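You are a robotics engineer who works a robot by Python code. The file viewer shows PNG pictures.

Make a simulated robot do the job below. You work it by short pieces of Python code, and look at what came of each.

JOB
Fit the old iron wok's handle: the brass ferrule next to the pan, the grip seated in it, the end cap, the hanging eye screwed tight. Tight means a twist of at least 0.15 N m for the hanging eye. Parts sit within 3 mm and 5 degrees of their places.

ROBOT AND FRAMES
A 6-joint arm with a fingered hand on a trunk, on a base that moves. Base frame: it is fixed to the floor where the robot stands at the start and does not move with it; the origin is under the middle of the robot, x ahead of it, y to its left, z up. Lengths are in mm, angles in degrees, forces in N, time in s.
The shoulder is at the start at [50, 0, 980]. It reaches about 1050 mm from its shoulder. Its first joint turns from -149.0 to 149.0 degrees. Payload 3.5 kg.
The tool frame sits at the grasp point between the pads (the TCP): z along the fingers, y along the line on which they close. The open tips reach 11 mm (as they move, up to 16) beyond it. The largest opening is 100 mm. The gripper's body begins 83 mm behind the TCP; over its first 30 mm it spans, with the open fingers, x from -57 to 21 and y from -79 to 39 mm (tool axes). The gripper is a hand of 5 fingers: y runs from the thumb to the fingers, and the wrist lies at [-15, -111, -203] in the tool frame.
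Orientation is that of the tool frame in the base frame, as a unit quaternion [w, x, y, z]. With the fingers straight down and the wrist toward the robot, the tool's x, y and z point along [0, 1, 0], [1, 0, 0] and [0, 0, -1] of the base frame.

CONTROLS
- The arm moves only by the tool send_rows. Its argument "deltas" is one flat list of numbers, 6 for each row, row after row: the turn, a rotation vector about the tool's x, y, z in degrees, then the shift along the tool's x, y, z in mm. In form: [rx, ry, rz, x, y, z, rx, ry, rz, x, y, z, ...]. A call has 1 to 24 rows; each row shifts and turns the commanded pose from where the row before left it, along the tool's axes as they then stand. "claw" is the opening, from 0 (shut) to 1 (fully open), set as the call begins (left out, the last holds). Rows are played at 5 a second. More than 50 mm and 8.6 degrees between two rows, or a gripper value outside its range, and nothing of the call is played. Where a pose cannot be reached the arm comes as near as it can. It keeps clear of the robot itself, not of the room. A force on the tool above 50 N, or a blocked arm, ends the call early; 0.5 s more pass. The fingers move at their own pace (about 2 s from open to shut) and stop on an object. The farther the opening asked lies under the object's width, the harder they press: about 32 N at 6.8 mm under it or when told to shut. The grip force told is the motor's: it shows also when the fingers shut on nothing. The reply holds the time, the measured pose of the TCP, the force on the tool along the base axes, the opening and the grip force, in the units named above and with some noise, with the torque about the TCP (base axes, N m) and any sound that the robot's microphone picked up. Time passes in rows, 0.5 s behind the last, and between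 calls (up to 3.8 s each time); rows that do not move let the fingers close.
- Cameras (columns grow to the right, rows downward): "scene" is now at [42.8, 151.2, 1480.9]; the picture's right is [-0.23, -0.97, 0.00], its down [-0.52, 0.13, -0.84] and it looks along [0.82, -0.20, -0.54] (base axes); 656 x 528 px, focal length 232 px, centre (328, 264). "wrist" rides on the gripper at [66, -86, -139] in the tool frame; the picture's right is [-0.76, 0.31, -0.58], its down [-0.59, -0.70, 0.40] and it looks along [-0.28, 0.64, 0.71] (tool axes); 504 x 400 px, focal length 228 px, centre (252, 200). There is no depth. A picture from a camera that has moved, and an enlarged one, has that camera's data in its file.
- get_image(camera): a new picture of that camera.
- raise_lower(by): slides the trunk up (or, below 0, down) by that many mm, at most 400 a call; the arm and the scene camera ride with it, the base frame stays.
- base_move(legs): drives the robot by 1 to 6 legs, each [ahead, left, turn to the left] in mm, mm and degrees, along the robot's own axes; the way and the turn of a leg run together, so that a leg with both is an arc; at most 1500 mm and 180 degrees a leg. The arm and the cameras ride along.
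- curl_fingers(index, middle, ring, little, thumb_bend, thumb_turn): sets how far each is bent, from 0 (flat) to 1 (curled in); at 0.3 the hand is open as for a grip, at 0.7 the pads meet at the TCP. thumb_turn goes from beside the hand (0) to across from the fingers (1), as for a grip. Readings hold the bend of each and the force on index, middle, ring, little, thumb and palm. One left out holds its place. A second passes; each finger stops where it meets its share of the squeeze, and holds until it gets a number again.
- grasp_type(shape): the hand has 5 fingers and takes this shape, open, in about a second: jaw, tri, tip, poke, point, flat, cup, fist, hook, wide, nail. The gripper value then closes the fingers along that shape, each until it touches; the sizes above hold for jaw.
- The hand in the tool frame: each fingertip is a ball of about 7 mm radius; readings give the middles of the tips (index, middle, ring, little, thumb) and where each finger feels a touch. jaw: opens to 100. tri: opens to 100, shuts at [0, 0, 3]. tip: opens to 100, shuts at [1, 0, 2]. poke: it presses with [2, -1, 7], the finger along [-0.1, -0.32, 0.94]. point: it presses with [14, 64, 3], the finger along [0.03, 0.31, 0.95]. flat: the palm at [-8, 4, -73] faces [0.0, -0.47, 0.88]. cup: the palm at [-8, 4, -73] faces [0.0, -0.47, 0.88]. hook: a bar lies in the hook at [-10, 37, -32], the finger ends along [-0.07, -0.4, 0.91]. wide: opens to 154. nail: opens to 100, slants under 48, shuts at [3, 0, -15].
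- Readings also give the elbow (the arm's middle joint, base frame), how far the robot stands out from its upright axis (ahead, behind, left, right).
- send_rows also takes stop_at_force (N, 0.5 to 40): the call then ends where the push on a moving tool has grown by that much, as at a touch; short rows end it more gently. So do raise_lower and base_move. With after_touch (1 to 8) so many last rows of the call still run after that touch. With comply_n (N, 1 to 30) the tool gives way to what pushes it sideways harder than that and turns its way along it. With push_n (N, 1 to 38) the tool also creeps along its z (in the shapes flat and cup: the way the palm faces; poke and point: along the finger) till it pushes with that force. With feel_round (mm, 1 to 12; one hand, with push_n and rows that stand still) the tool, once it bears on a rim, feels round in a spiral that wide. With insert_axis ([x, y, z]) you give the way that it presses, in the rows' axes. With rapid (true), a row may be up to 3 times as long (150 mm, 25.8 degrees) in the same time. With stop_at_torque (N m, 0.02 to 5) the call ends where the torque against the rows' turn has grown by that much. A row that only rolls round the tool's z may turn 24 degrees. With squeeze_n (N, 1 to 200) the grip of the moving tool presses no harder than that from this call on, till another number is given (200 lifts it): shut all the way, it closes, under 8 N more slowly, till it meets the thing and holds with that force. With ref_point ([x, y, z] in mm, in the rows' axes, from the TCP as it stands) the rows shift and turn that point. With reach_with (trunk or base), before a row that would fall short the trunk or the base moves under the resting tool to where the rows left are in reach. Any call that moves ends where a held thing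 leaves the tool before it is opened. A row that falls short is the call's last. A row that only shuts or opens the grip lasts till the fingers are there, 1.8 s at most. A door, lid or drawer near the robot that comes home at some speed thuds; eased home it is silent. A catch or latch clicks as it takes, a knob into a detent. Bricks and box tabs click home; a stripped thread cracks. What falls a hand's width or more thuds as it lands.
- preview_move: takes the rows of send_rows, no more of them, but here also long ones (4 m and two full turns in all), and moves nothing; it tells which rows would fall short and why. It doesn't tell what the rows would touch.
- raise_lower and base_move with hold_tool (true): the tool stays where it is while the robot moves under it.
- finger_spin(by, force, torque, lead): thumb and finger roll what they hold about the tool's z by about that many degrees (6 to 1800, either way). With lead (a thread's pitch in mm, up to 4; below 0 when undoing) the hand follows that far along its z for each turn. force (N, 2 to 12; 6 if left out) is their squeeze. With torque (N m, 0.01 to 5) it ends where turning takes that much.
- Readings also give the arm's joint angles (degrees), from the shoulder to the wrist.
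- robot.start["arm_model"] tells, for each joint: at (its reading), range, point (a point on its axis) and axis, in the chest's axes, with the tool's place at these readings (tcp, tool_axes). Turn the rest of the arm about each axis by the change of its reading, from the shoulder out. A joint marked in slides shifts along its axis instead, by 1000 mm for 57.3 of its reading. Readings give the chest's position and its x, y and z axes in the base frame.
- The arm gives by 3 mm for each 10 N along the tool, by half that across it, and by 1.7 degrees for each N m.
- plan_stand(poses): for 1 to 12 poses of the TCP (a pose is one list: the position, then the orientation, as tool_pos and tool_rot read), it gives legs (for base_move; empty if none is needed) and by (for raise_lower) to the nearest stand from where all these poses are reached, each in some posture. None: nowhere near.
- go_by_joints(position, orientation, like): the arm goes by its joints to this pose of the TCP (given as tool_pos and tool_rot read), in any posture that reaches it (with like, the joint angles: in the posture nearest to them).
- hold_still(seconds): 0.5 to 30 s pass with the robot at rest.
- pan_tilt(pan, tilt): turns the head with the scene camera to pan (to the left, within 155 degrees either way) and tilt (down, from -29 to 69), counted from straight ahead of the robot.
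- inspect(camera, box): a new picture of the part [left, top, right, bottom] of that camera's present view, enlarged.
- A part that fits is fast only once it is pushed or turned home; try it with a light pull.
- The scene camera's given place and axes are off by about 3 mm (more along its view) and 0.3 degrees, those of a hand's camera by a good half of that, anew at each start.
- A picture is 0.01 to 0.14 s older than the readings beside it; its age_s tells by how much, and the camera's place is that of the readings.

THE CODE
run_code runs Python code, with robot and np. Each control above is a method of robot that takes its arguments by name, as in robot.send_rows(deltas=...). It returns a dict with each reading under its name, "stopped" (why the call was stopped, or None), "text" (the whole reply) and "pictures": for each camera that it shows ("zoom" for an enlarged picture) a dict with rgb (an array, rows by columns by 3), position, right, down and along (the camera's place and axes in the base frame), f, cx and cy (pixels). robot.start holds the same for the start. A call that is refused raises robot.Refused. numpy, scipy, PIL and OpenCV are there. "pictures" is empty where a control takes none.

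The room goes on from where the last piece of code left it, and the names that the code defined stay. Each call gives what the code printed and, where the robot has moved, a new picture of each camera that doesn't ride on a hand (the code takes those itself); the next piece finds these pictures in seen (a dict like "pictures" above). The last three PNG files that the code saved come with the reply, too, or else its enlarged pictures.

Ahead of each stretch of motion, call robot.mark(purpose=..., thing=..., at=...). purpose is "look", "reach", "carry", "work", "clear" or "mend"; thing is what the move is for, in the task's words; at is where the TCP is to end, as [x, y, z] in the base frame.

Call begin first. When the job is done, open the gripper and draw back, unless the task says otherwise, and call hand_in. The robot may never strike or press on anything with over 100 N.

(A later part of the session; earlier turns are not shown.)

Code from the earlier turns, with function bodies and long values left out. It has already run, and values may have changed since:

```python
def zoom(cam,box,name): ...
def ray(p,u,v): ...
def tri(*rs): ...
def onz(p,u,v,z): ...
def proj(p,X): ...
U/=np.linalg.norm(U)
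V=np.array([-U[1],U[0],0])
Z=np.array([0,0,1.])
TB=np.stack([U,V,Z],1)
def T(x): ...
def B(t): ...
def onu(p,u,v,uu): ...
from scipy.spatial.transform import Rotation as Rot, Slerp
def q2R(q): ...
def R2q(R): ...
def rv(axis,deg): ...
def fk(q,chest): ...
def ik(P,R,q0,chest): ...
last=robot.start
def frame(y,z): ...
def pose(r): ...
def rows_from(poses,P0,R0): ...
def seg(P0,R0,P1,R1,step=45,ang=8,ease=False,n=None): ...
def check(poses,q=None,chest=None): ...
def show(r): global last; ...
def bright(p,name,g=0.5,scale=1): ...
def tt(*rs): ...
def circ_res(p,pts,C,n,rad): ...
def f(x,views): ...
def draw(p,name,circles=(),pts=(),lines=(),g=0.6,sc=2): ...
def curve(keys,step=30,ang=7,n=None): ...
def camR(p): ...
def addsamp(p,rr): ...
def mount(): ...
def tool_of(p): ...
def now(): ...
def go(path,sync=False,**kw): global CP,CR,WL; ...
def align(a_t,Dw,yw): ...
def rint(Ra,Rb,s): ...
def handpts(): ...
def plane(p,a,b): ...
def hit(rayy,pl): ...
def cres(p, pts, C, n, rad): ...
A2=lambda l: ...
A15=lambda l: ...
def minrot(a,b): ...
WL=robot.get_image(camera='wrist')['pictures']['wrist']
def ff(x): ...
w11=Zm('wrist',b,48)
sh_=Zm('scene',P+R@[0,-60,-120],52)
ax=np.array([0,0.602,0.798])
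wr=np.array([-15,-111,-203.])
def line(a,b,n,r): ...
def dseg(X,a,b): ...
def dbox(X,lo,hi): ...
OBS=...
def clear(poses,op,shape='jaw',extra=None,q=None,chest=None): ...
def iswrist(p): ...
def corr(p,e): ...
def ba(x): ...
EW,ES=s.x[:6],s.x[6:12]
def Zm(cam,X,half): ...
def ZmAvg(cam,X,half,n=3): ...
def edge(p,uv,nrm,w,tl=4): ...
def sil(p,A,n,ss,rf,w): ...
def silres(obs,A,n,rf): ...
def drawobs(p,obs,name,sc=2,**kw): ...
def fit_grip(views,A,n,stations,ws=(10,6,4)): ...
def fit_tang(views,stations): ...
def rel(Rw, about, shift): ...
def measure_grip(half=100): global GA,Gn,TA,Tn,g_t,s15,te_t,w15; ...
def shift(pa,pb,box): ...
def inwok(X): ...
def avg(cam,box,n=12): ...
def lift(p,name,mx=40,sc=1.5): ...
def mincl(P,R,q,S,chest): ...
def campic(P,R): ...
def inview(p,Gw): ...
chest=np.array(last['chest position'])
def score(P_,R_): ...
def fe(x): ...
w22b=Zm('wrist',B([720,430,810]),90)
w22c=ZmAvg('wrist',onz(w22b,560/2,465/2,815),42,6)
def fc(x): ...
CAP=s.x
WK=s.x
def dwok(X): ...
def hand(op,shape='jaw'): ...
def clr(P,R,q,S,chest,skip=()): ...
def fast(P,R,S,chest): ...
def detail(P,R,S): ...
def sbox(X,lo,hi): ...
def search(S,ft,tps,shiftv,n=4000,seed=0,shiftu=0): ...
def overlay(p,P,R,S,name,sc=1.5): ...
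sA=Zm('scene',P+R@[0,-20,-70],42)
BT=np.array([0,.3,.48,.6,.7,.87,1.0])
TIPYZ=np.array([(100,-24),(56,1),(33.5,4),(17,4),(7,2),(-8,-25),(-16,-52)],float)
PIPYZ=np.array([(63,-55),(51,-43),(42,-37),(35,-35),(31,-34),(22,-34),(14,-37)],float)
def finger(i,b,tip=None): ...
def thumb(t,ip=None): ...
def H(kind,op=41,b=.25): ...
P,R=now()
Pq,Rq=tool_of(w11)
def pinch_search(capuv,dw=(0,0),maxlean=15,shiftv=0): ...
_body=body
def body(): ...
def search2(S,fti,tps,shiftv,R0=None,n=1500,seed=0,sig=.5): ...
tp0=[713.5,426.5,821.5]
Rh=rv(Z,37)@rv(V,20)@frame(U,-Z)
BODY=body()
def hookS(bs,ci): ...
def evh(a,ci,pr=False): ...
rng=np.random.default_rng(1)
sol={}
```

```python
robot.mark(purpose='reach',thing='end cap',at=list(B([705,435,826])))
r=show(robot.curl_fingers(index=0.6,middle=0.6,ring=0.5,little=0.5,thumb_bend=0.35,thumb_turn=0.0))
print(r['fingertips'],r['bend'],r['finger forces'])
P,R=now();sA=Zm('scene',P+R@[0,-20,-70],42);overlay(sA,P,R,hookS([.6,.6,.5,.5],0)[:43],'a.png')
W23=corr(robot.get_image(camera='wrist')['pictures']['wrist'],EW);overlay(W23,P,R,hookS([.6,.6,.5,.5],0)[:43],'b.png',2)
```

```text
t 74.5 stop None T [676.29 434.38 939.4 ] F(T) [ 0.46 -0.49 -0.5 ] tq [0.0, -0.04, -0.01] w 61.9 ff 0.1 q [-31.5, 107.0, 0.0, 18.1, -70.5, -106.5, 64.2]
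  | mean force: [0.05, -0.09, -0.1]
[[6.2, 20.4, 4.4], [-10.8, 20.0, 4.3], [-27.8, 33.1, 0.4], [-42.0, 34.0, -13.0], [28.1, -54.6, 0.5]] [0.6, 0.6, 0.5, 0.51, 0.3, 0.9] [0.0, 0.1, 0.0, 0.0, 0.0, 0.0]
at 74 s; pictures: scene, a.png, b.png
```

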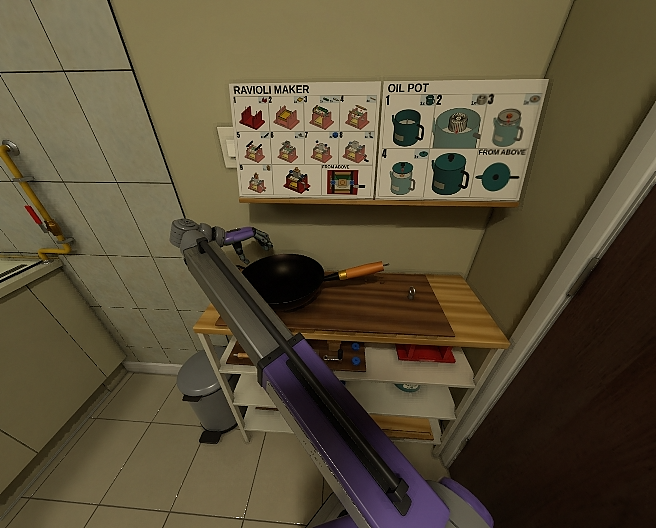

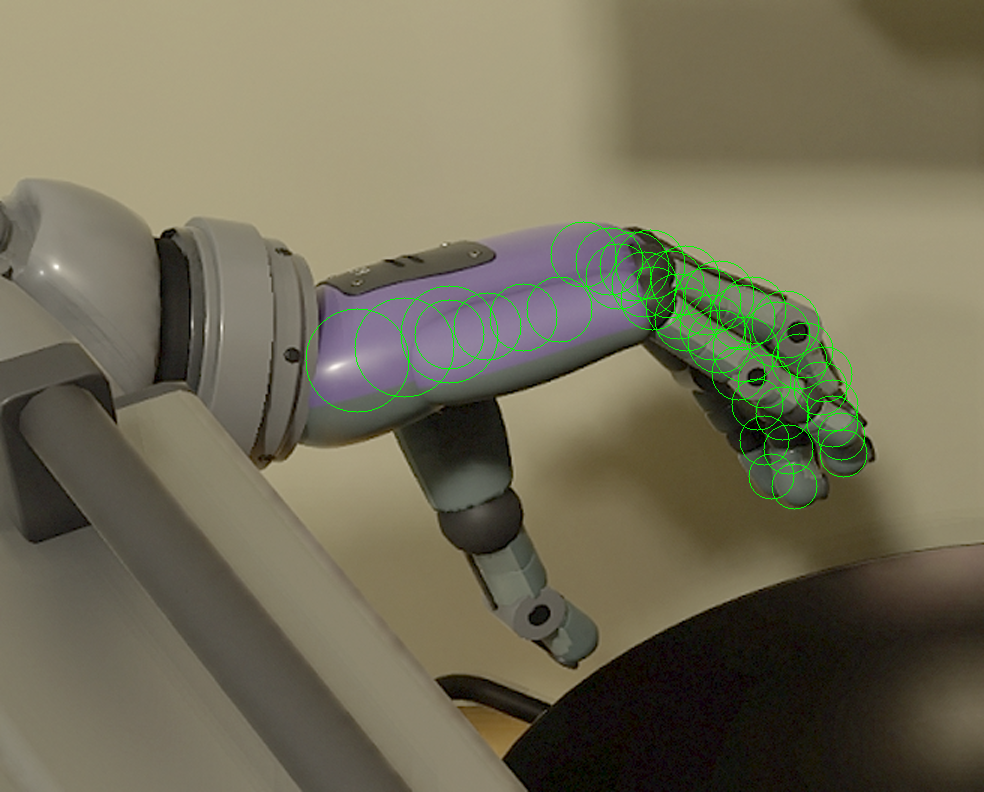

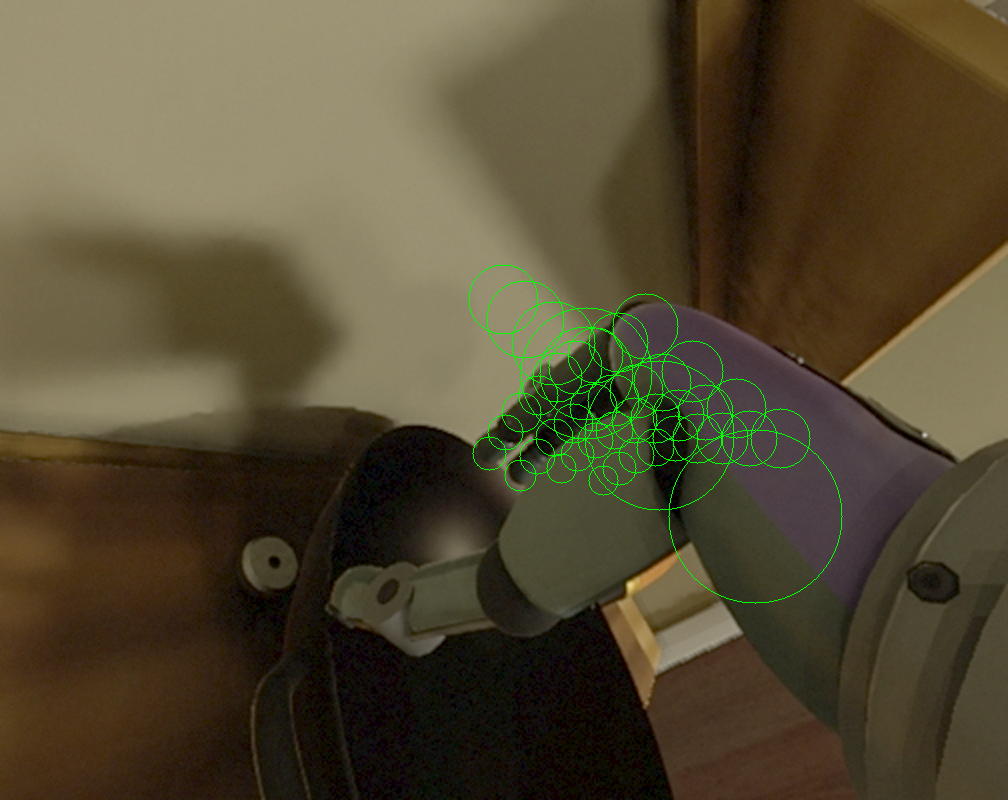

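```python
r=show(robot.hold_still(seconds=1.0))
print(r['fingertips'],r['bend'],r['finger forces'])
W23=corr(robot.get_image(camera='wrist')['pictures']['wrist'],EW);draw(W23,'b.png',g=.5)
```

```text
t 75.5 stop None T [676.29 434.38 939.4 ] F(T) [-0.04 -0.22  0.8 ] tq [0.02, -0.02, 0.0] w 64.3 ff 0.1 q [-31.5, 107.0, 0.0, 18.1, -70.5, -106.5, 64.2]
  | mean force: [0.0, -0.08, 0.09]
[[6.2, 20.4, 4.4], [-10.8, 20.0, 4.3], [-27.8, 33.1, 0.4], [-42.0, 34.0, -13.0], [36.6, -52.5, -2.4]] [0.6, 0.6, 0.5, 0.5, 0.3, 0.86] [0.0, 0.0, 0.0, 0.0, 0.0, 0.0]
at 75 s; pictures: scene, b.png
```

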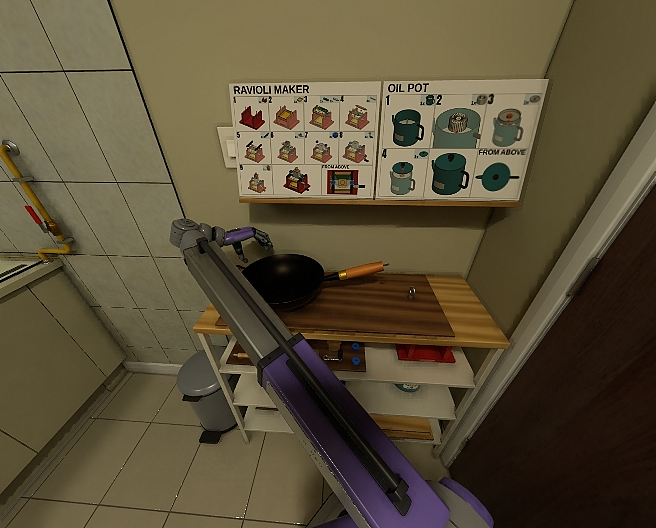

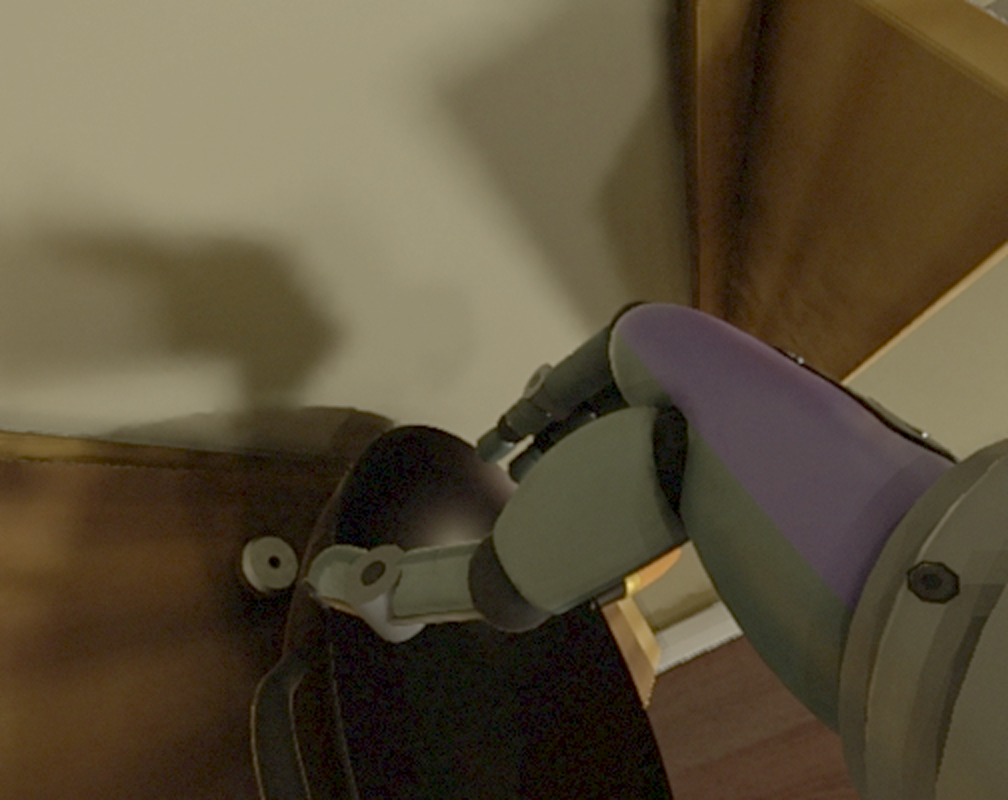

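```python
r=show(robot.grasp_type(shape='hook'))
print(r['fingertips'],r['bend'],r['finger forces'])
P,R=now();sA=Zm('scene',P+R@[0,-20,-70],42);draw(sA,'a.png',sc=1.5,pts=[P+R@np.array(t) for t in r['fingertips']])
W23=corr(robot.get_image(camera='wrist')['pictures']['wrist'],EW);draw(W23,'b.png',g=.5,pts=[P+R@np.array(t) for t in r['fingertips']])
```

```text
t 77.1 stop None T [676.29 434.38 939.4 ] F(T) [-0.35 -0.21 -0.3 ] tq [0.03, -0.01, 0.0] w 39.9 ff 0.0 q [-31.5, 107.0, 0.0, 18.1, -70.5, -106.5, 64.2]
[[7.6, 43.4, -7.5], [-10.6, 48.8, -2.5], [-29.2, 41.8, -7.5], [-47.6, 33.4, -22.4], [50.4, 47.6, -40.3]] [0.45, 0.38, 0.44, 0.54, 0.7, 0.16] [0.0, 0.0, 0.0, 0.0, 0.0, 0.0]
at 77 s; pictures: scene, a.png, b.png
```

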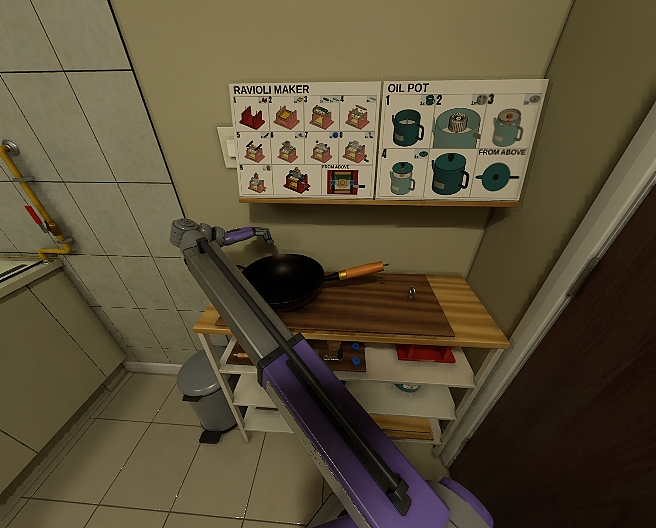

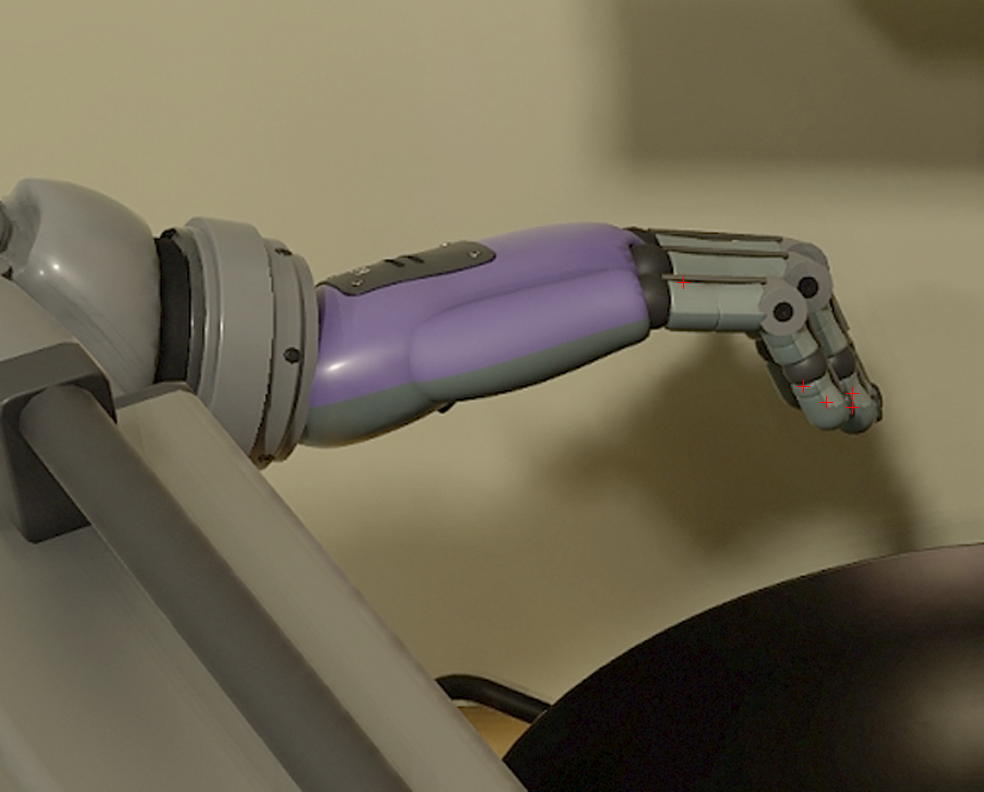

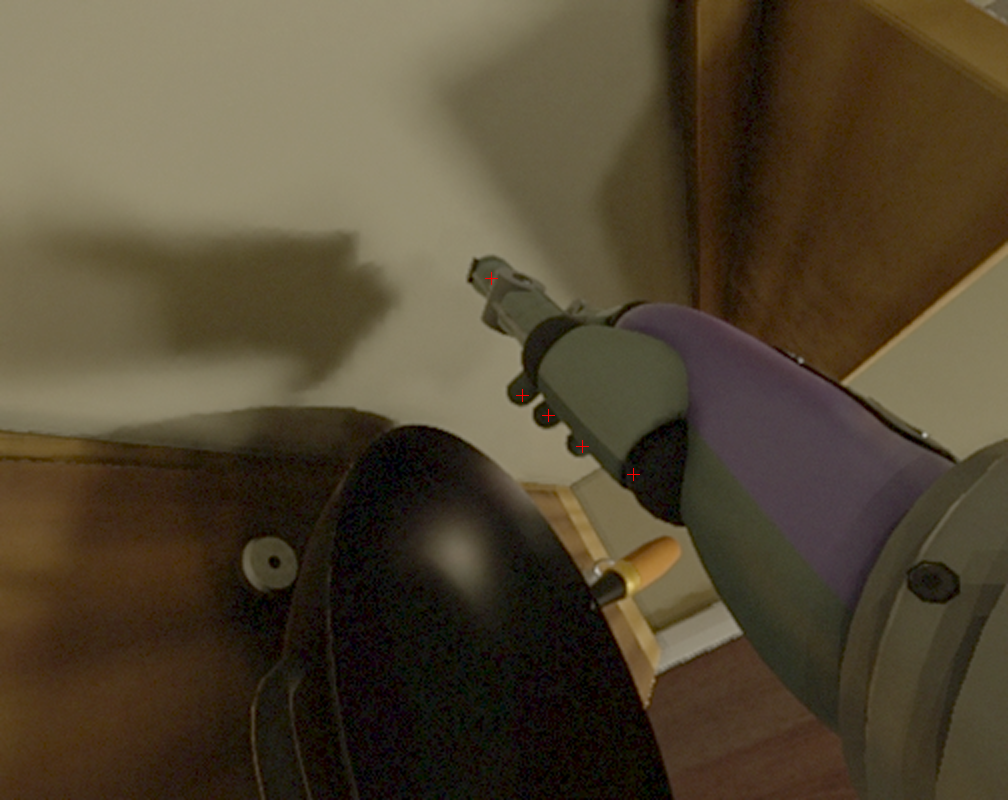

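```python
TIPYZ[2]=(34,4);TIPYZ[3]=(20.2,4.3)
THA=line([50,48,-40],[46,32,-52],2,9)+line([46,32,-52],[38,5,-70],3,10)+line([38,5,-70],[12,-36,-100],5,14)
def hookS(bs,ci):
    F=[finger(i,b) for i,b in enumerate(bs)]
    return np.array(F[ci]+sum([F[i] for i in range(4) if i!=ci],[])+THA+BODY)
def Rof(a): return rv(Z,a[0])@rv(V,a[1])@rv(U,-a[2])@frame(U,-Z)
for ci in (0,1):
    a=sol[ci].copy();b=evh(a,ci)
    for j in range(2500):
        a2=a+rng.normal(0,1,7)*[3,2,3,.03,.03,.03,.03]*rng.choice([.3,1,2]);b2=evh(a2,ci)
        if b2>b:a,b=a2,b2
    print(ci,round(b,1),a);evh(a,ci,True);sol[ci]=a
for bs in ([.62,.6,.5,.5],[.6,.55,.5,.5],[.65,.6,.55,.55]):
    for ori in ((5,16,30),(10,18,28),(5,14,34)): print(bs,ori,end=' ');evh(np.r_[ori,bs],0,True)
```

```text
0 9.1 [ 1.04 14.35 28.99  0.65  0.49  0.45  0.46]
{'wok': np.float64(7.1), 'helper': np.float64(26.3), 'wall': np.float64(9.1), 'ledge': np.float64(25.6), 'board': np.float64(9.0)} 796 98
1 10.8 [ 9.94 18.02 23.78  0.72  0.69  0.6   0.6 ]
{'wok': np.float64(8.8), 'helper': np.float64(23.8), 'wall': np.float64(10.9), 'ledge': np.float64(23.7), 'board': np.float64(5.0)} 794 95
[0.62, 0.6, 0.5, 0.5] (5, 16, 30) {'wok': np.float64(4.6), 'helper': np.float64(21.9), 'wall': np.float64(12.4), 'ledge': np.float64(23.4), 'board': np.float64(11.8)} 793 98
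[0.62, 0.6, 0.5, 0.5] (10, 18, 28) {'wok': np.float64(1.5), 'helper': np.float64(22.3), 'wall': np.float64(8.9), 'ledge': np.float64(17.1), 'board': np.float64(12.6)} 789 96
[0.62, 0.6, 0.5, 0.5] (5, 14, 34) {'wok': np.float64(3.7), 'helper': np.float64(15.2), 'wall': np.float64(14.6), 'ledge': np.float64(36.8), 'board': np.float64(8.8)} 790 97
[0.6, 0.55, 0.5, 0.5] (5, 16, 30) {'wok': np.float64(2.5), 'helper': np.float64(20.5), 'wall': np.float64(14.8), 'ledge': np.float64(22.8), 'board': np.float64(12.9)} 791 98
[0.6, 0.55, 0.5, 0.5] (10, 18, 28) {'wok': np.float64(0.8), 'helper': np.float64(20.5), 'wall': np.float64(11.3), 'ledge': np.float64(16.2), 'board': np.float64(12.7)} 787 96
[0.6, 0.55, 0.5, 0.5] (5, 14, 34) {'wok': np.float64(1.1), 'helper': np.float64(13.6), 'wall': np.float64(17.0), 'ledge': np.float64(36.6), 'board': np.float64(9.8)} 789 97
[0.65, 0.6, 0.55, 0.55] (5, 16, 30) {'wok': np.float64(3.5), 'helper': np.float64(24.1), 'wall': np.float64(11.7), 'ledge': np.float64(24.6), 'board': np.float64(10.1)} 795 97
[0.65, 0.6, 0.55, 0.55] (10, 18, 28) {'wok': np.float64(3.1), 'helper': np.float64(25.0), 'wall': np.float64(8.2), 'ledge': np.float64(18.6), 'board': np.float64(10.8)} 791 96
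[0.65, 0.6, 0.55, 0.55] (5, 14, 34) {'wok': np.float64(2.0), 'helper': np.float64(17.9), 'wall': np.float64(13.8), 'ledge': np.float64(37.2), 'board': np.float64(7.3)} 793 97
at 77 s; pictures: none, as the robot has not moved
```

```python
r=show(robot.curl_fingers(index=0.65,middle=0.52,ring=0.46,little=0.47))
print(r['fingertips'],r['bend'])
P,R=now()
def handnow(r,bs): 
    F=[finger(i,b,r['fingertips'][i]) for i,b in enumerate(bs)];return np.array(sum(F,[])+THA+BODY)
Sh=handnow(r,[.65,.52,.46,.47]);fi=np.array(r['fingertips'][0])
sA=Zm('scene',P+R@[0,-20,-70],42);overlay(sA,P,R,Sh[:40],'a.png')
def tipkey(tp,a): R_=Rof(a);return (B(tp)-R_@fi,R_)
def report(path,S,q=None):
    q=last['joint angles'] if q is None else q
    for P_,R_ in path:
        q,e=ik(P_,R_,q,chest);c=clr(P_,R_,q,S,chest)
        print(T(P_+R_@S[0,:3]).round(),np.r_[q[:2].round(),q[3].round(1),q[4:].round()],{k_:round(v_) for k_,v_ in c.items() if v_<25})
CP,CR=P,R
keys=[(CP,CR),tipkey([712,485,915],(-15,-5,17)),tipkey([726,490,868],(-2,7,14)),tipkey([720,462,840],(1,11,21))]
path=curve(keys,step=16,ang=6);report(path,Sh)
path2=curve([keys[-1],tipkey([716,440,831],(1,13,26)),tipkey([713.5,426.5,827],(1,14,29)),tipkey([713.5,426.5,821.5],(1,14,29))],step=8,ang=3);print();report(path2,Sh)
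```

```text
t 78.4 stop None T [676.29 434.38 939.4 ] F(T) [ 0.99  0.51 -0.3 ] tq [0.01, 0.0, 0.02] w 47.5 ff 0.0 q [-31.5, 107.0, 0.0, 18.1, -70.5, -106.5, 64.2]
  | mean force: [-0.09, -0.02, -0.29]
[[6.8, 24.2, -1.3], [-10.8, 29.9, 4.7], [-28.0, 36.5, 0.0], [-45.4, 17.8, -15.0], [50.4, 47.8, -38.9]] [0.62, 0.52, 0.47, 0.68, 0.7, 0.13]
[700. 441. 949.] [ -32.   108.    18.4  -67.  -105.    61. ] {}
[702. 454. 945.] [ -32.   108.    18.6  -63.  -103.    58. ] {}
[704. 465. 939.] [ -31.   109.    18.7  -59.  -102.    55. ] {}
[706. 474. 932.] [ -31.   109.    18.8  -54.  -100.    52. ] {}
[709. 481. 924.] [-30.  109.   18.8 -50.  -99.   49. ] {'wall': 24}
[712. 485. 916.] [-29.  110.   18.7 -45.  -97.   45. ] {'wall': 23, 'wok': 20}
[716. 486. 905.] [-28.  110.   18.6 -40.  -96.   42. ] {'wall': 20, 'wok': 14}
[722. 488. 889.] [-26.  109.   18.6 -36.  -94.   38. ] {'wall': 16, 'wok': 9}
[726. 490. 873.] [-25.  108.   18.6 -31.  -93.   34. ] {'wall': 14, 'ledge': 10, 'wok': 1}
[726. 488. 860.] [-25.  108.   18.6 -30.  -93.   31. ] {'wall': 15, 'ledge': 8, 'wok': -4}
[724. 477. 850.] [-24.  107.   18.4 -30.  -94.   28. ] {'wall': 17, 'ledge': 10, 'wok': -5}
[720. 462. 840.] [-24. 107.  18. -31. -95.  25.] {'wall': 18, 'ledge': 13, 'board': 25, 'wok': -10}

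[719. 455. 837.] [-24. 106.  18. -31. -96.  24.] {'wall': 19, 'ledge': 14, 'board': 22, 'wok': -12}
[718. 449. 834.] [-24.  106.   17.9 -32.  -97.   23. ] {'wall': 19, 'ledge': 16, 'board': 20, 'wok': -15}
[716. 442. 832.] [-23.  106.   17.8 -33.  -97.   22. ] {'wall': 20, 'ledge': 18, 'board': 18, 'wok': -17, 'helper': 24}
[715. 434. 830.] [-23.  106.   17.6 -34.  -98.   20. ] {'wall': 21, 'ledge': 20, 'board': 16, 'wok': -20, 'helper': 22}
[714. 427. 828.] [-23.  106.   17.5 -35.  -98.   19. ] {'wall': 21, 'ledge': 22, 'board': 15, 'wok': -22, 'helper': 20}
[714. 426. 821.] [-23.  105.   17.5 -35.  -98.   19. ] {'wall': 21, 'board': 9, 'wok': -19, 'helper': 16}
at 78 s; pictures: scene, a.png
```

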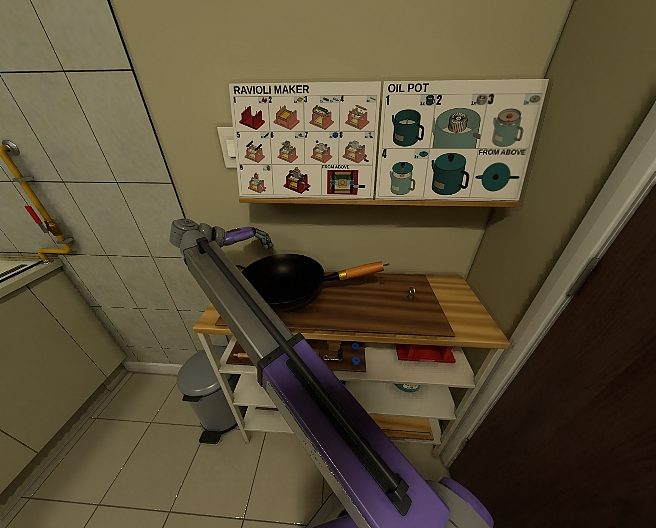

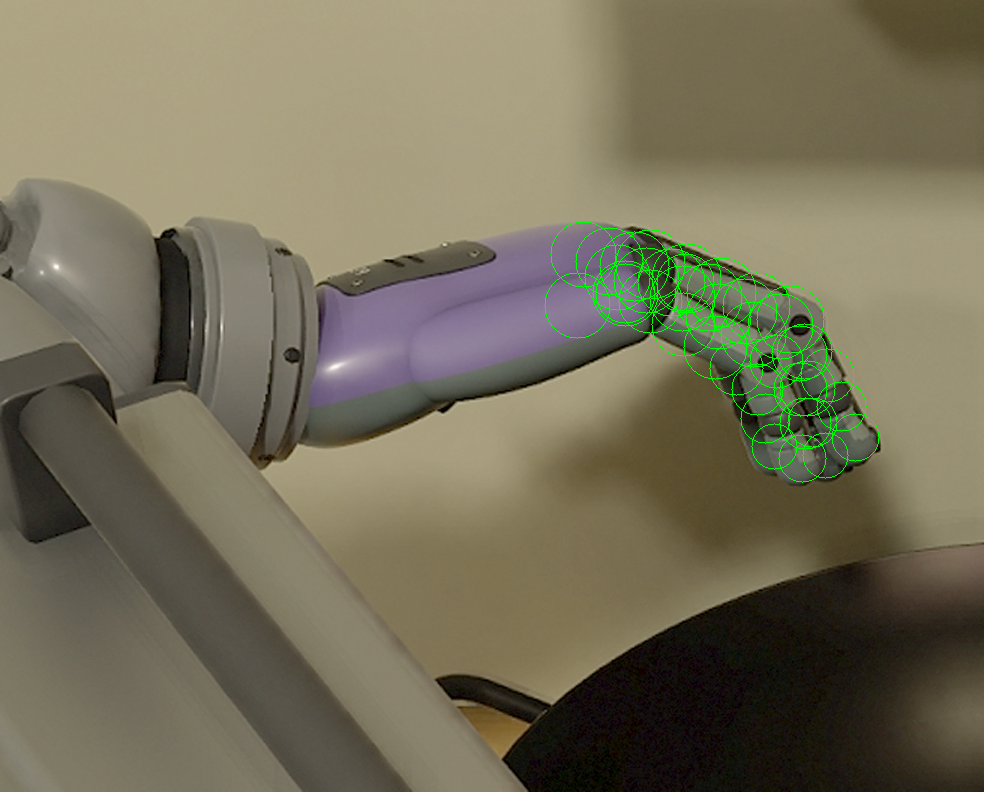

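```python
r=show(robot.hold_still(seconds=1.0))
print(r['fingertips'],r['bend'])
```

```text
t 79.4 stop None T [676.29 434.38 939.4 ] F(T) [-0.48 -0.15  0.1 ] tq [0.01, 0.01, 0.0] w 57.9 ff 0.1 q [-31.5, 107.0, 0.0, 18.1, -70.5, -106.5, 64.2]
  | mean force: [0.21, -0.08, 0.09]
[[6.0, 5.0, -0.2], [-10.8, 29.9, 4.7], [-28.1, 38.4, 0.0], [-46.2, 21.4, -12.4], [50.4, 47.8, -38.9]] [0.73, 0.52, 0.46, 0.62, 0.7, 0.13]
at 79 s; pictures: scene
```

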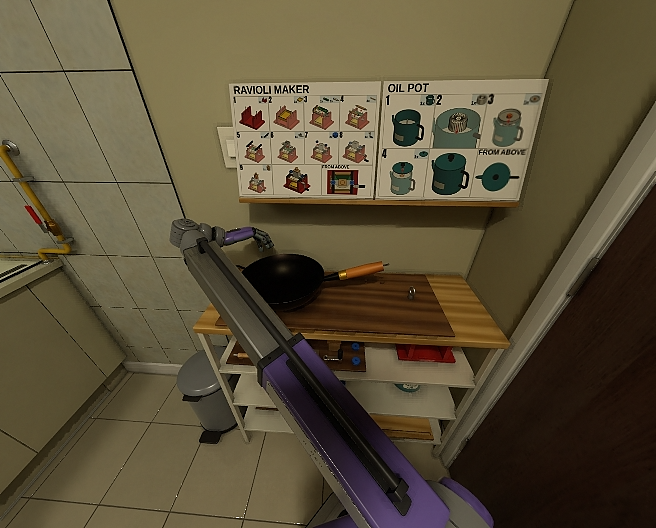

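```python
for i in range(3):
    r0=r;r=robot.hold_still(seconds=1.2);last=r
    print(r['time'],r['fingertips'],r['bend'])
    if np.abs(np.array(r['fingertips'])-r0['fingertips']).max()<1.0: break
```

```text
80.6 [[6.3, 9.1, 2.1], [-10.8, 29.9, 4.7], [-28.1, 38.4, 0.0], [-46.9, 30.9, -13.0], [50.4, 47.8, -38.9]] [0.7, 0.52, 0.46, 0.52, 0.7, 0.13]
81.8 [[6.1, 13.7, 2.8], [-10.8, 29.9, 4.7], [-28.1, 38.4, 0.0], [-48.5, 35.5, -13.9], [50.4, 47.8, -38.9]] [0.65, 0.52, 0.46, 0.47, 0.7, 0.13]
83.0 [[6.1, 13.7, 2.8], [-10.8, 29.9, 4.7], [-28.1, 38.4, 0.0], [-48.5, 35.5, -13.9], [50.4, 47.8, -38.9]] [0.65, 0.52, 0.46, 0.47, 0.7, 0.13]
at 83 s; pictures: scene
```

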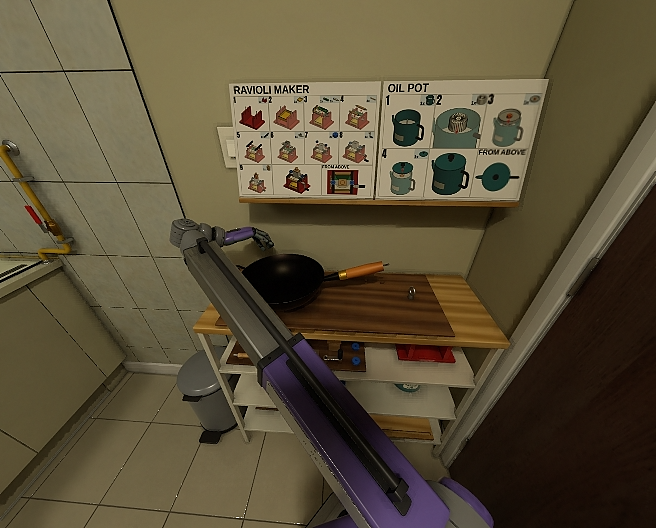

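```python
Sh=handnow(r,[.65,.52,.46,.47]);fi=np.array(r['fingertips'][0])
def best_att(tp,a0,S,n=700,wl=0.0):
    def ev(a):
        R_=Rof(a);c,L_,ang=fast(B(tp)-R_@S[0,:3],R_,S,chest)
        return min(c['wok'],c['helper'],c['wall']-1,c['ledge']-2,c['board']+6,808-L_+5,(110-ang)*2,16)-0.03*np.abs(a-a0).sum()
    a=np.array(a0,float);b=ev(a)
    for j in range(n):
        a2=a+rng.normal(0,1.5,3);b2=ev(a2)
        if b2>b:a,b=a2,b2
    return a,b
a_prev=np.array([1,14,29.]);AT={}
for tp in ([714.5,427,821.5],[714.5,427,827],[721,445,828],[727,465,832],[731,490,850],[730,500,880],[720,495,915]):
    a,b=best_att(tp,a_prev,Sh);a_prev=a;print(tp,a,round(b,1));report([tipkey(tp,a)],Sh)
a_prev=np.array([1,14,29.]);print()
for tp in ([722,447,821.5],[727,470,821.5],[730,492,821.5],[730,513,821.5]):
    a,b=best_att(tp,a_prev,Sh);a_prev=a;print(tp,a,round(b,1));report([tipkey(tp,a)],Sh)
```

```text
[714.5, 427, 821.5] [ 1.07 14.25 31.39] 7.5
[715. 427. 822.] [-23.  105.   18.3 -36.  -99.   18. ] {'wall': 9, 'board': 10, 'wok': 8, 'helper': 25}
[714.5, 427, 827] [ 5.89 12.91 41.68] 7.5
[715. 427. 827.] [-26.  104.   18.2 -45.  -97.   10. ] {'wall': 9, 'board': 5, 'wok': 8, 'helper': 11}
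[721, 445, 828] [ 2.53  5.53 38.87] 10.1
[721. 445. 828.] [-27.  103.   18.3 -47.  -95.   18. ] {'wall': 11, 'board': 14, 'wok': 10, 'helper': 11}
[727, 465, 832] [ 3.84 -0.67 34.6 ] 10.6
[727. 465. 832.] [-28.  103.   17.8 -48.  -89.   24. ] {'wall': 12, 'wok': 17, 'helper': 11}
[731, 490, 850] [ 12.39 -11.96  49.59] 14.9
[731. 490. 850.] [-32.  100.   17.3 -66.  -83.   22. ] {'wall': 17, 'helper': 17}
[730, 500, 880] [ 12.39 -11.96  49.59] 16.0
[730. 500. 880.] [-33.  102.   18.1 -66.  -84.   20. ] {'wall': 18}
[720, 495, 915] [ 12.39 -11.96  49.59] 16.0
[720. 495. 915.] [-33. 105.  18. -65. -86.  18.] {}

[722, 447, 821.5] [ 1.15  3.84 30.77] 11.3
[722. 447. 822.] [-26.  104.   17.5 -42.  -92.   24. ] {'wall': 13, 'board': 13, 'wok': 12, 'helper': 12}
[727, 470, 821.5] [ 3.36 -0.26 25.86] 9.9
[727. 470. 822.] [-26.  104.   17.1 -41.  -86.   27. ] {'wall': 11, 'board': 13, 'wok': 21, 'helper': 10}
[730, 492, 821.5] [ 4.27 -3.49 27.24] 9.1
[730. 492. 822.] [-28.  103.   17.5 -45.  -85.   29. ] {'wall': 10, 'board': 14, 'helper': 9}
[730, 513, 821.5] [ 11.05 -11.41  46.34] 15.0
[730. 513. 822.] [-33.  99.  18. -63. -83.  26.] {'wall': 17, 'board': 17, 'helper': 16}
at 83 s; pictures: none, as the robot has not moved
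```

```python
CP,CR=now()
keys=[(CP,CR),tipkey([708,478,925],(-14,-12,25)),tipkey([726,492,872],(2,-6,33)),tipkey([727,470,837],(3,0,31))]
path=curve(keys,step=15,ang=6);report(path,Sh)
print(robot.preview_move(deltas=rows_from(path,CP,CR))['text'][:100])
```

```text
[694. 442. 942.] [ -32.   107.    18.4  -68.  -105.    60. ] {}
[697. 453. 939.] [ -32.   108.    18.6  -65.  -103.    56. ] {}
[700. 462. 935.] [ -32.   108.    18.8  -62.  -101.    52. ] {'wall': 23}
[704. 471. 931.] [ -31.   108.    18.9  -59.  -100.    47. ] {'wall': 21}
[707. 477. 926.] [-31. 109.  19. -56. -98.  43.] {'wall': 19}
[712. 482. 918.] [-31.  108.   19.1 -54.  -96.   39. ] {'wall': 17}
[718. 486. 905.] [-30. 107.  19. -53. -94.  35.] {'wall': 14}
[723. 490. 889.] [-30.  106.   18.9 -52.  -92.   32. ] {'wall': 12}
[726. 492. 874.] [-30.  105.   18.7 -51.  -90.   28. ] {'wall': 12}
[727. 489. 861.] [-29.  105.   18.6 -49.  -90.   27. ] {'wall': 12, 'wok': 25}
[727. 481. 849.] [-28.  104.   18.3 -47.  -90.   26. ] {'wall': 11, 'wok': 19}
[727. 470. 837.] [-27.  104.   17.9 -45.  -90.   25. ] {'wall': 11, 'wok': 17, 'helper': 18}
every row is in reach
fingertips at the last pose, as now bent (base frame): [[833.0, 237.0, 837.0],
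at 83 s; pictures: scene
```

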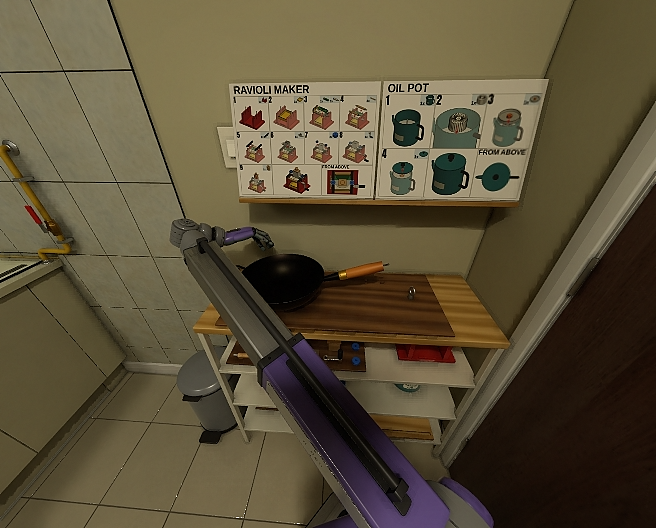

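```python
print([T(onz(w22b,u/2,v/2,800)).round(1) for u,v in ((0,103),(400,144),(790,183))],[T(onz(w22b,u/2,v/2,807.7)).round(1) for u,v in ((0,178),(760,221))])
keys=[(CP,CR),tipkey([704,472,923],(-12,-13,24)),tipkey([723,487,872],(3,-6,32)),tipkey([726,470,837],(3,0,31))]
path=curve(keys,step=15,ang=6);report(path,Sh)
r=go(path,stop_at_force=5)
print(r['fingertips'],r['finger forces'])
P,R=now();print('tip',T(P+R@fi))
W24=corr(WL,EW);CC=B([CAP[0],CAP[1],814.8])
draw(W24,'a.png',g=.4,pts=[P+R@np.array(t) for t in r['fingertips']],circles=[(CC,Z,13.3),(B(WK[:3]),Z,WK[3])])
w24=ZmAvg('wrist',CC+V*15,70);draw(w24,'b.png',g=.4,pts=[P+R@np.array(t) for t in r['fingertips']],circles=[(CC,Z,13.3)])
sA=Zm('scene',P+R@[0,-20,-70],42);draw(sA,'c.png',sc=1.5)
```

```text
[array([781.7, 493.2, 800. ]), array([781.4, 430.6, 800. ]), array([781. , 320.8, 800. ])] [array([763.6, 498.1, 807.7]), array([763.5, 347.5, 807.7])]
[693. 440. 942.] [ -32.   107.    18.2  -68.  -104.    60. ] {}
[695. 448. 939.] [ -32.   108.    18.1  -65.  -102.    56. ] {}
[697. 456. 935.] [ -32.   108.    18.1  -62.  -100.    52. ] {}
[700. 464. 931.] [-31.  108.   18.1 -59.  -98.   48. ] {}
[703. 470. 925.] [-31. 109.  18. -56. -96.  43.] {}
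[706. 475. 919.] [-30.  108.   18.1 -54.  -94.   39. ] {'wall': 24, 'wok': 24}
[712. 480. 906.] [-30.  108.   18.2 -53.  -93.   36. ] {'wall': 21, 'wok': 20}
[718. 484. 891.] [-30.  107.   18.2 -52.  -91.   32. ] {'wall': 17, 'wok': 22}
[722. 487. 876.] [-30.  106.   18.1 -51.  -89.   29. ] {'wall': 16}
[724. 486. 863.] [-29.  105.   18.2 -49.  -89.   27. ] {'wall': 15, 'wok': 22}
[726. 479. 850.] [-28.  105.   18.1 -47.  -89.   26. ] {'wall': 13, 'wok': 16}
[726. 470. 837.] [-27.  104.   17.9 -45.  -90.   25. ] {'wall': 12, 'wok': 17, 'helper': 17}
t 88.9 stop None T [711.33 466.4  842.8 ] F(T) [-0.83 -0.36 -0.1 ] tq [-0.03, -0.02, -0.03] w 54.9 ff 0.0 q [-27.4, 104.2, 0.0, 17.7, -45.4, -89.4, 25.3]
  tool [710.99 465.28 842.62] cmd-meas [ 1.53  0.22 -0.08] [ 0.38  0.1  -0.3 ]
[[6.1, 14.1, 4.3], [-10.8, 29.9, 4.7], [-28.1, 38.4, 0.0], [-48.5, 35.5, -13.9], [50.4, 47.8, -38.9]] [0.0, 0.0, 0.0, 0.0, 0.0, 0.0]
tip [724.53 469.75 837.19]
at 89 s; pictures: scene, a.png, b.png, c.png
```

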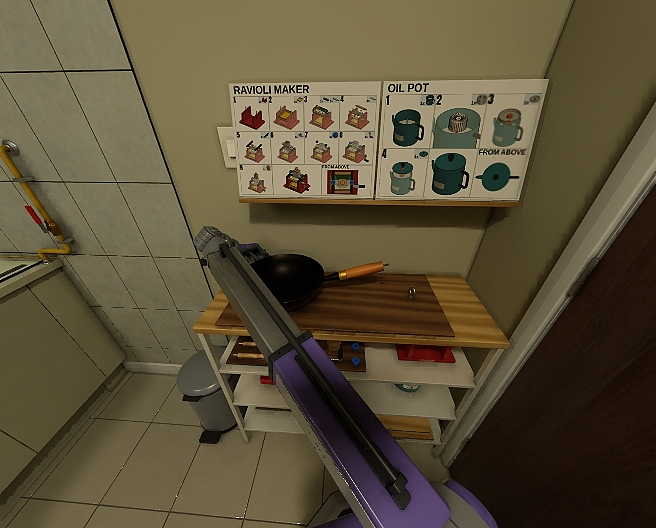

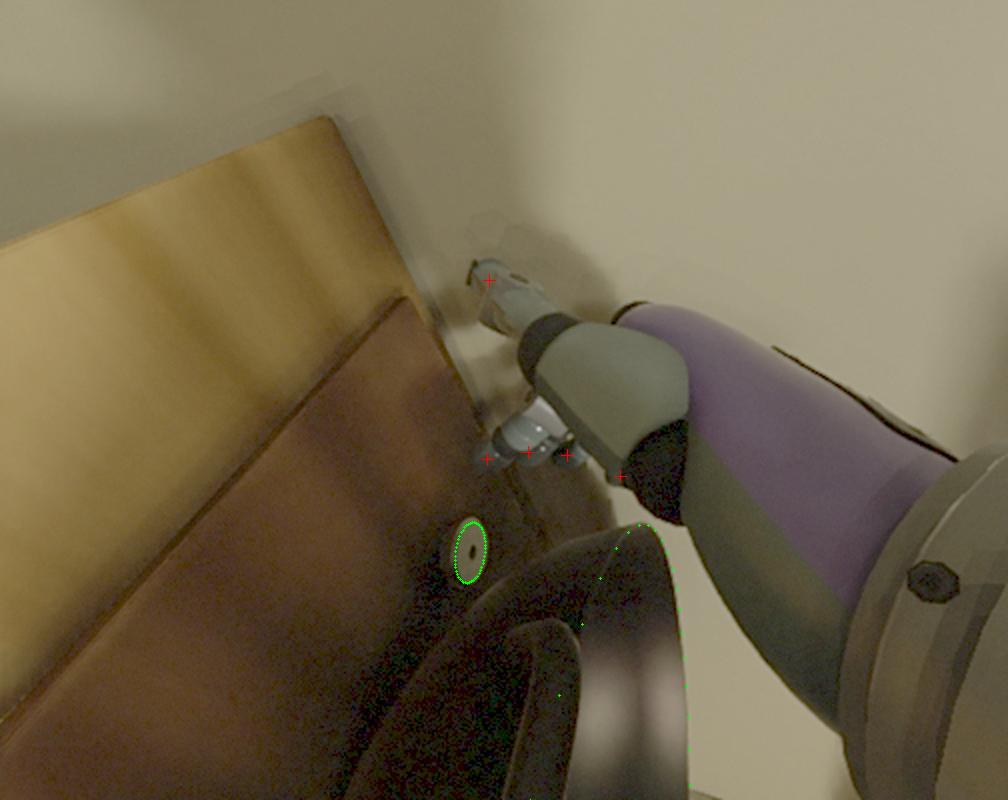

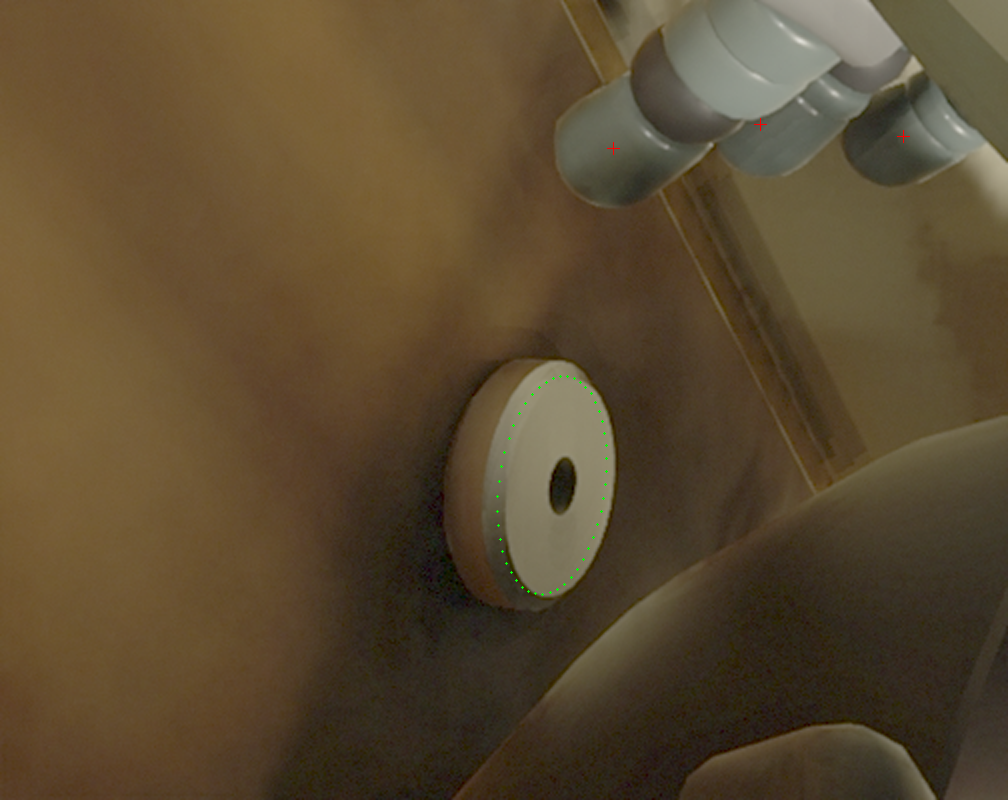

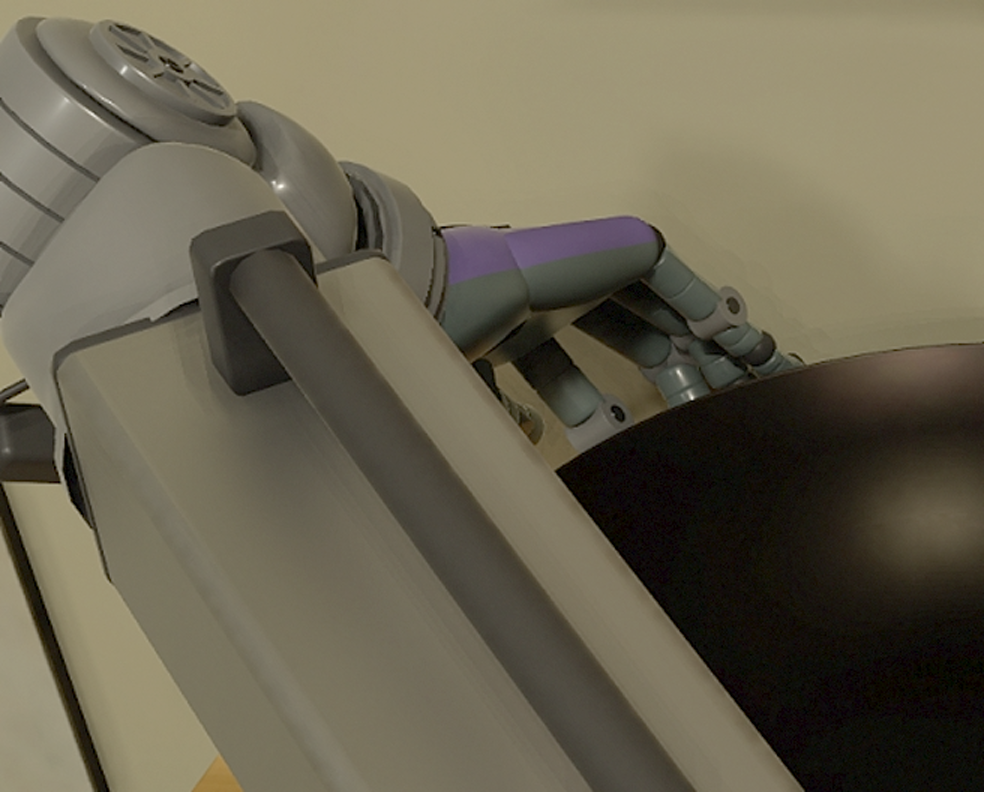

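```python
CC,e_=tri(ray(w24,562/2,486/2),ray(w22c,563/2,402/2));print(T(CC),e_)
OBS['wall']=lambda X:780-X[:,0]
fi=np.array(r['fingertips'][0]);Sh=handnow(r,[.65,.52,.46,.47])
cc=T(CC);tgt=cc+[5.5,4,0]
CP,CR=now()
keys=[(CP,CR),tipkey([721.5,447,cc[2]+13],(2,7,32)),tipkey([tgt[0],tgt[1],cc[2]+11.5],(2.5,14,34))]
path=curve(keys,step=8,ang=3);report(path,Sh)
report([tipkey([tgt[0],tgt[1],cc[2]+6],(2,14.5,32))],Sh)
```

```text
[707.59 424.88 817.24] [0.2940308589333845, 0.29403085893329195]
[724. 462. 834.] [-27.  104.   17.9 -44.  -91.   24. ] {'wall': 15, 'wok': 14, 'helper': 16}
[723. 455. 832.] [-26. 104.  18. -43. -92.  22.] {'wall': 13, 'board': 24, 'wok': 13, 'helper': 17}
[722. 448. 830.] [-26.  105.   18.2 -41.  -94.   21. ] {'wall': 12, 'board': 22, 'wok': 11, 'helper': 20}
[720. 442. 830.] [-25.  105.   18.3 -40.  -96.   19. ] {'wall': 11, 'board': 21, 'wok': 9, 'helper': 22}
[717. 435. 829.] [-25.  105.   18.4 -39.  -97.   17. ] {'wall': 11, 'board': 18, 'wok': 7, 'helper': 24}
[713. 429. 829.] [-24.  105.   18.5 -38.  -99.   15. ] {'wall': 12, 'board': 16, 'wok': 4, 'helper': 23}
[713. 429. 823.] [-24.  105.   18.4 -37.  -99.   16. ] {'wall': 12, 'board': 12, 'wok': 7, 'helper': 24}
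at 89 s; pictures: none, as the robot has not moved
```

```python
r=go(path,stop_at_force=3)
print(r['finger forces'])
P,R=now();print('tip',T(P+R@fi))
if r['stopped'] is None:
    Pd,Rd=CP-Z*9,rv(U,2)@CR; Pd=CP+CR@fi-Z*9-Rd@fi
    r=go(seg(CP,CR,Pd,Rd,n=8),stop_at_force=2.5)
    print(r['fingertips'],r['finger forces'])
    P,R=now();print('tip',T(P+R@np.array(r['fingertips'][0])))
w25=ZmAvg('wrist',CC,70);draw(w25,'b.png',g=.4,pts=[P+R@np.array(t) for t in r['fingertips']],circles=[(CC,Z,13.3)])
sA=Zm('scene',P+R@[0,-20,-70],42);draw(sA,'c.png',sc=1.5)
```

```text
t 90.9 stop None T [702.07 428.81 838.  ] F(T) [0.26 0.18 1.1 ] tq [0.0, 0.01, 0.03] w 54.9 ff 0.2 q [-24.0, 105.0, 0.0, 18.5, -38.1, -98.8, 14.8]
  tool [701.42 428.26 838.29] cmd-meas [-0.2  -2.55  0.63] [-0.05  0.16  0.36]
[0.0, 0.0, 0.0, 0.1, 0.1, 0.1]
tip [713.23 431.48 828.06]
t 92.2 stop stopped in row 4: the force on the tool changed by as much as was asked; the commanded pose now lies on the row's line, as far along as the tool got T [702.29 427.42 838.8 ] F(T) [1.43 0.44 0.5 ] tq [-0.02, 0.01, -0.01] w 54.9 ff 0.3 q [-23.8, 105.1, 0.0, 18.4, -37.4, -98.4, 15.0]
  | touch: [[10.4, 16.4, 10.8], -, -, -, -]
  | stopped in row 4: the force on the tool changed by as much as was asked; the commanded pose now lies on the row's line, as far along as the tool got
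  tool [702.68 425.72 837.83] cmd-meas [0. 0. 0.] [0. 0. 0.]
[[6.8, 12.7, 2.2], [-10.8, 29.9, 4.7], [-28.1, 38.4, 0.0], [-48.5, 35.5, -13.9], [50.4, 47.8, -38.9]] [0.9, 0.0, 0.1, 0.0, 0.0, 0.0]
tip [713.37 430.77 829.31]
at 92 s; pictures: scene, b.png, c.png
```

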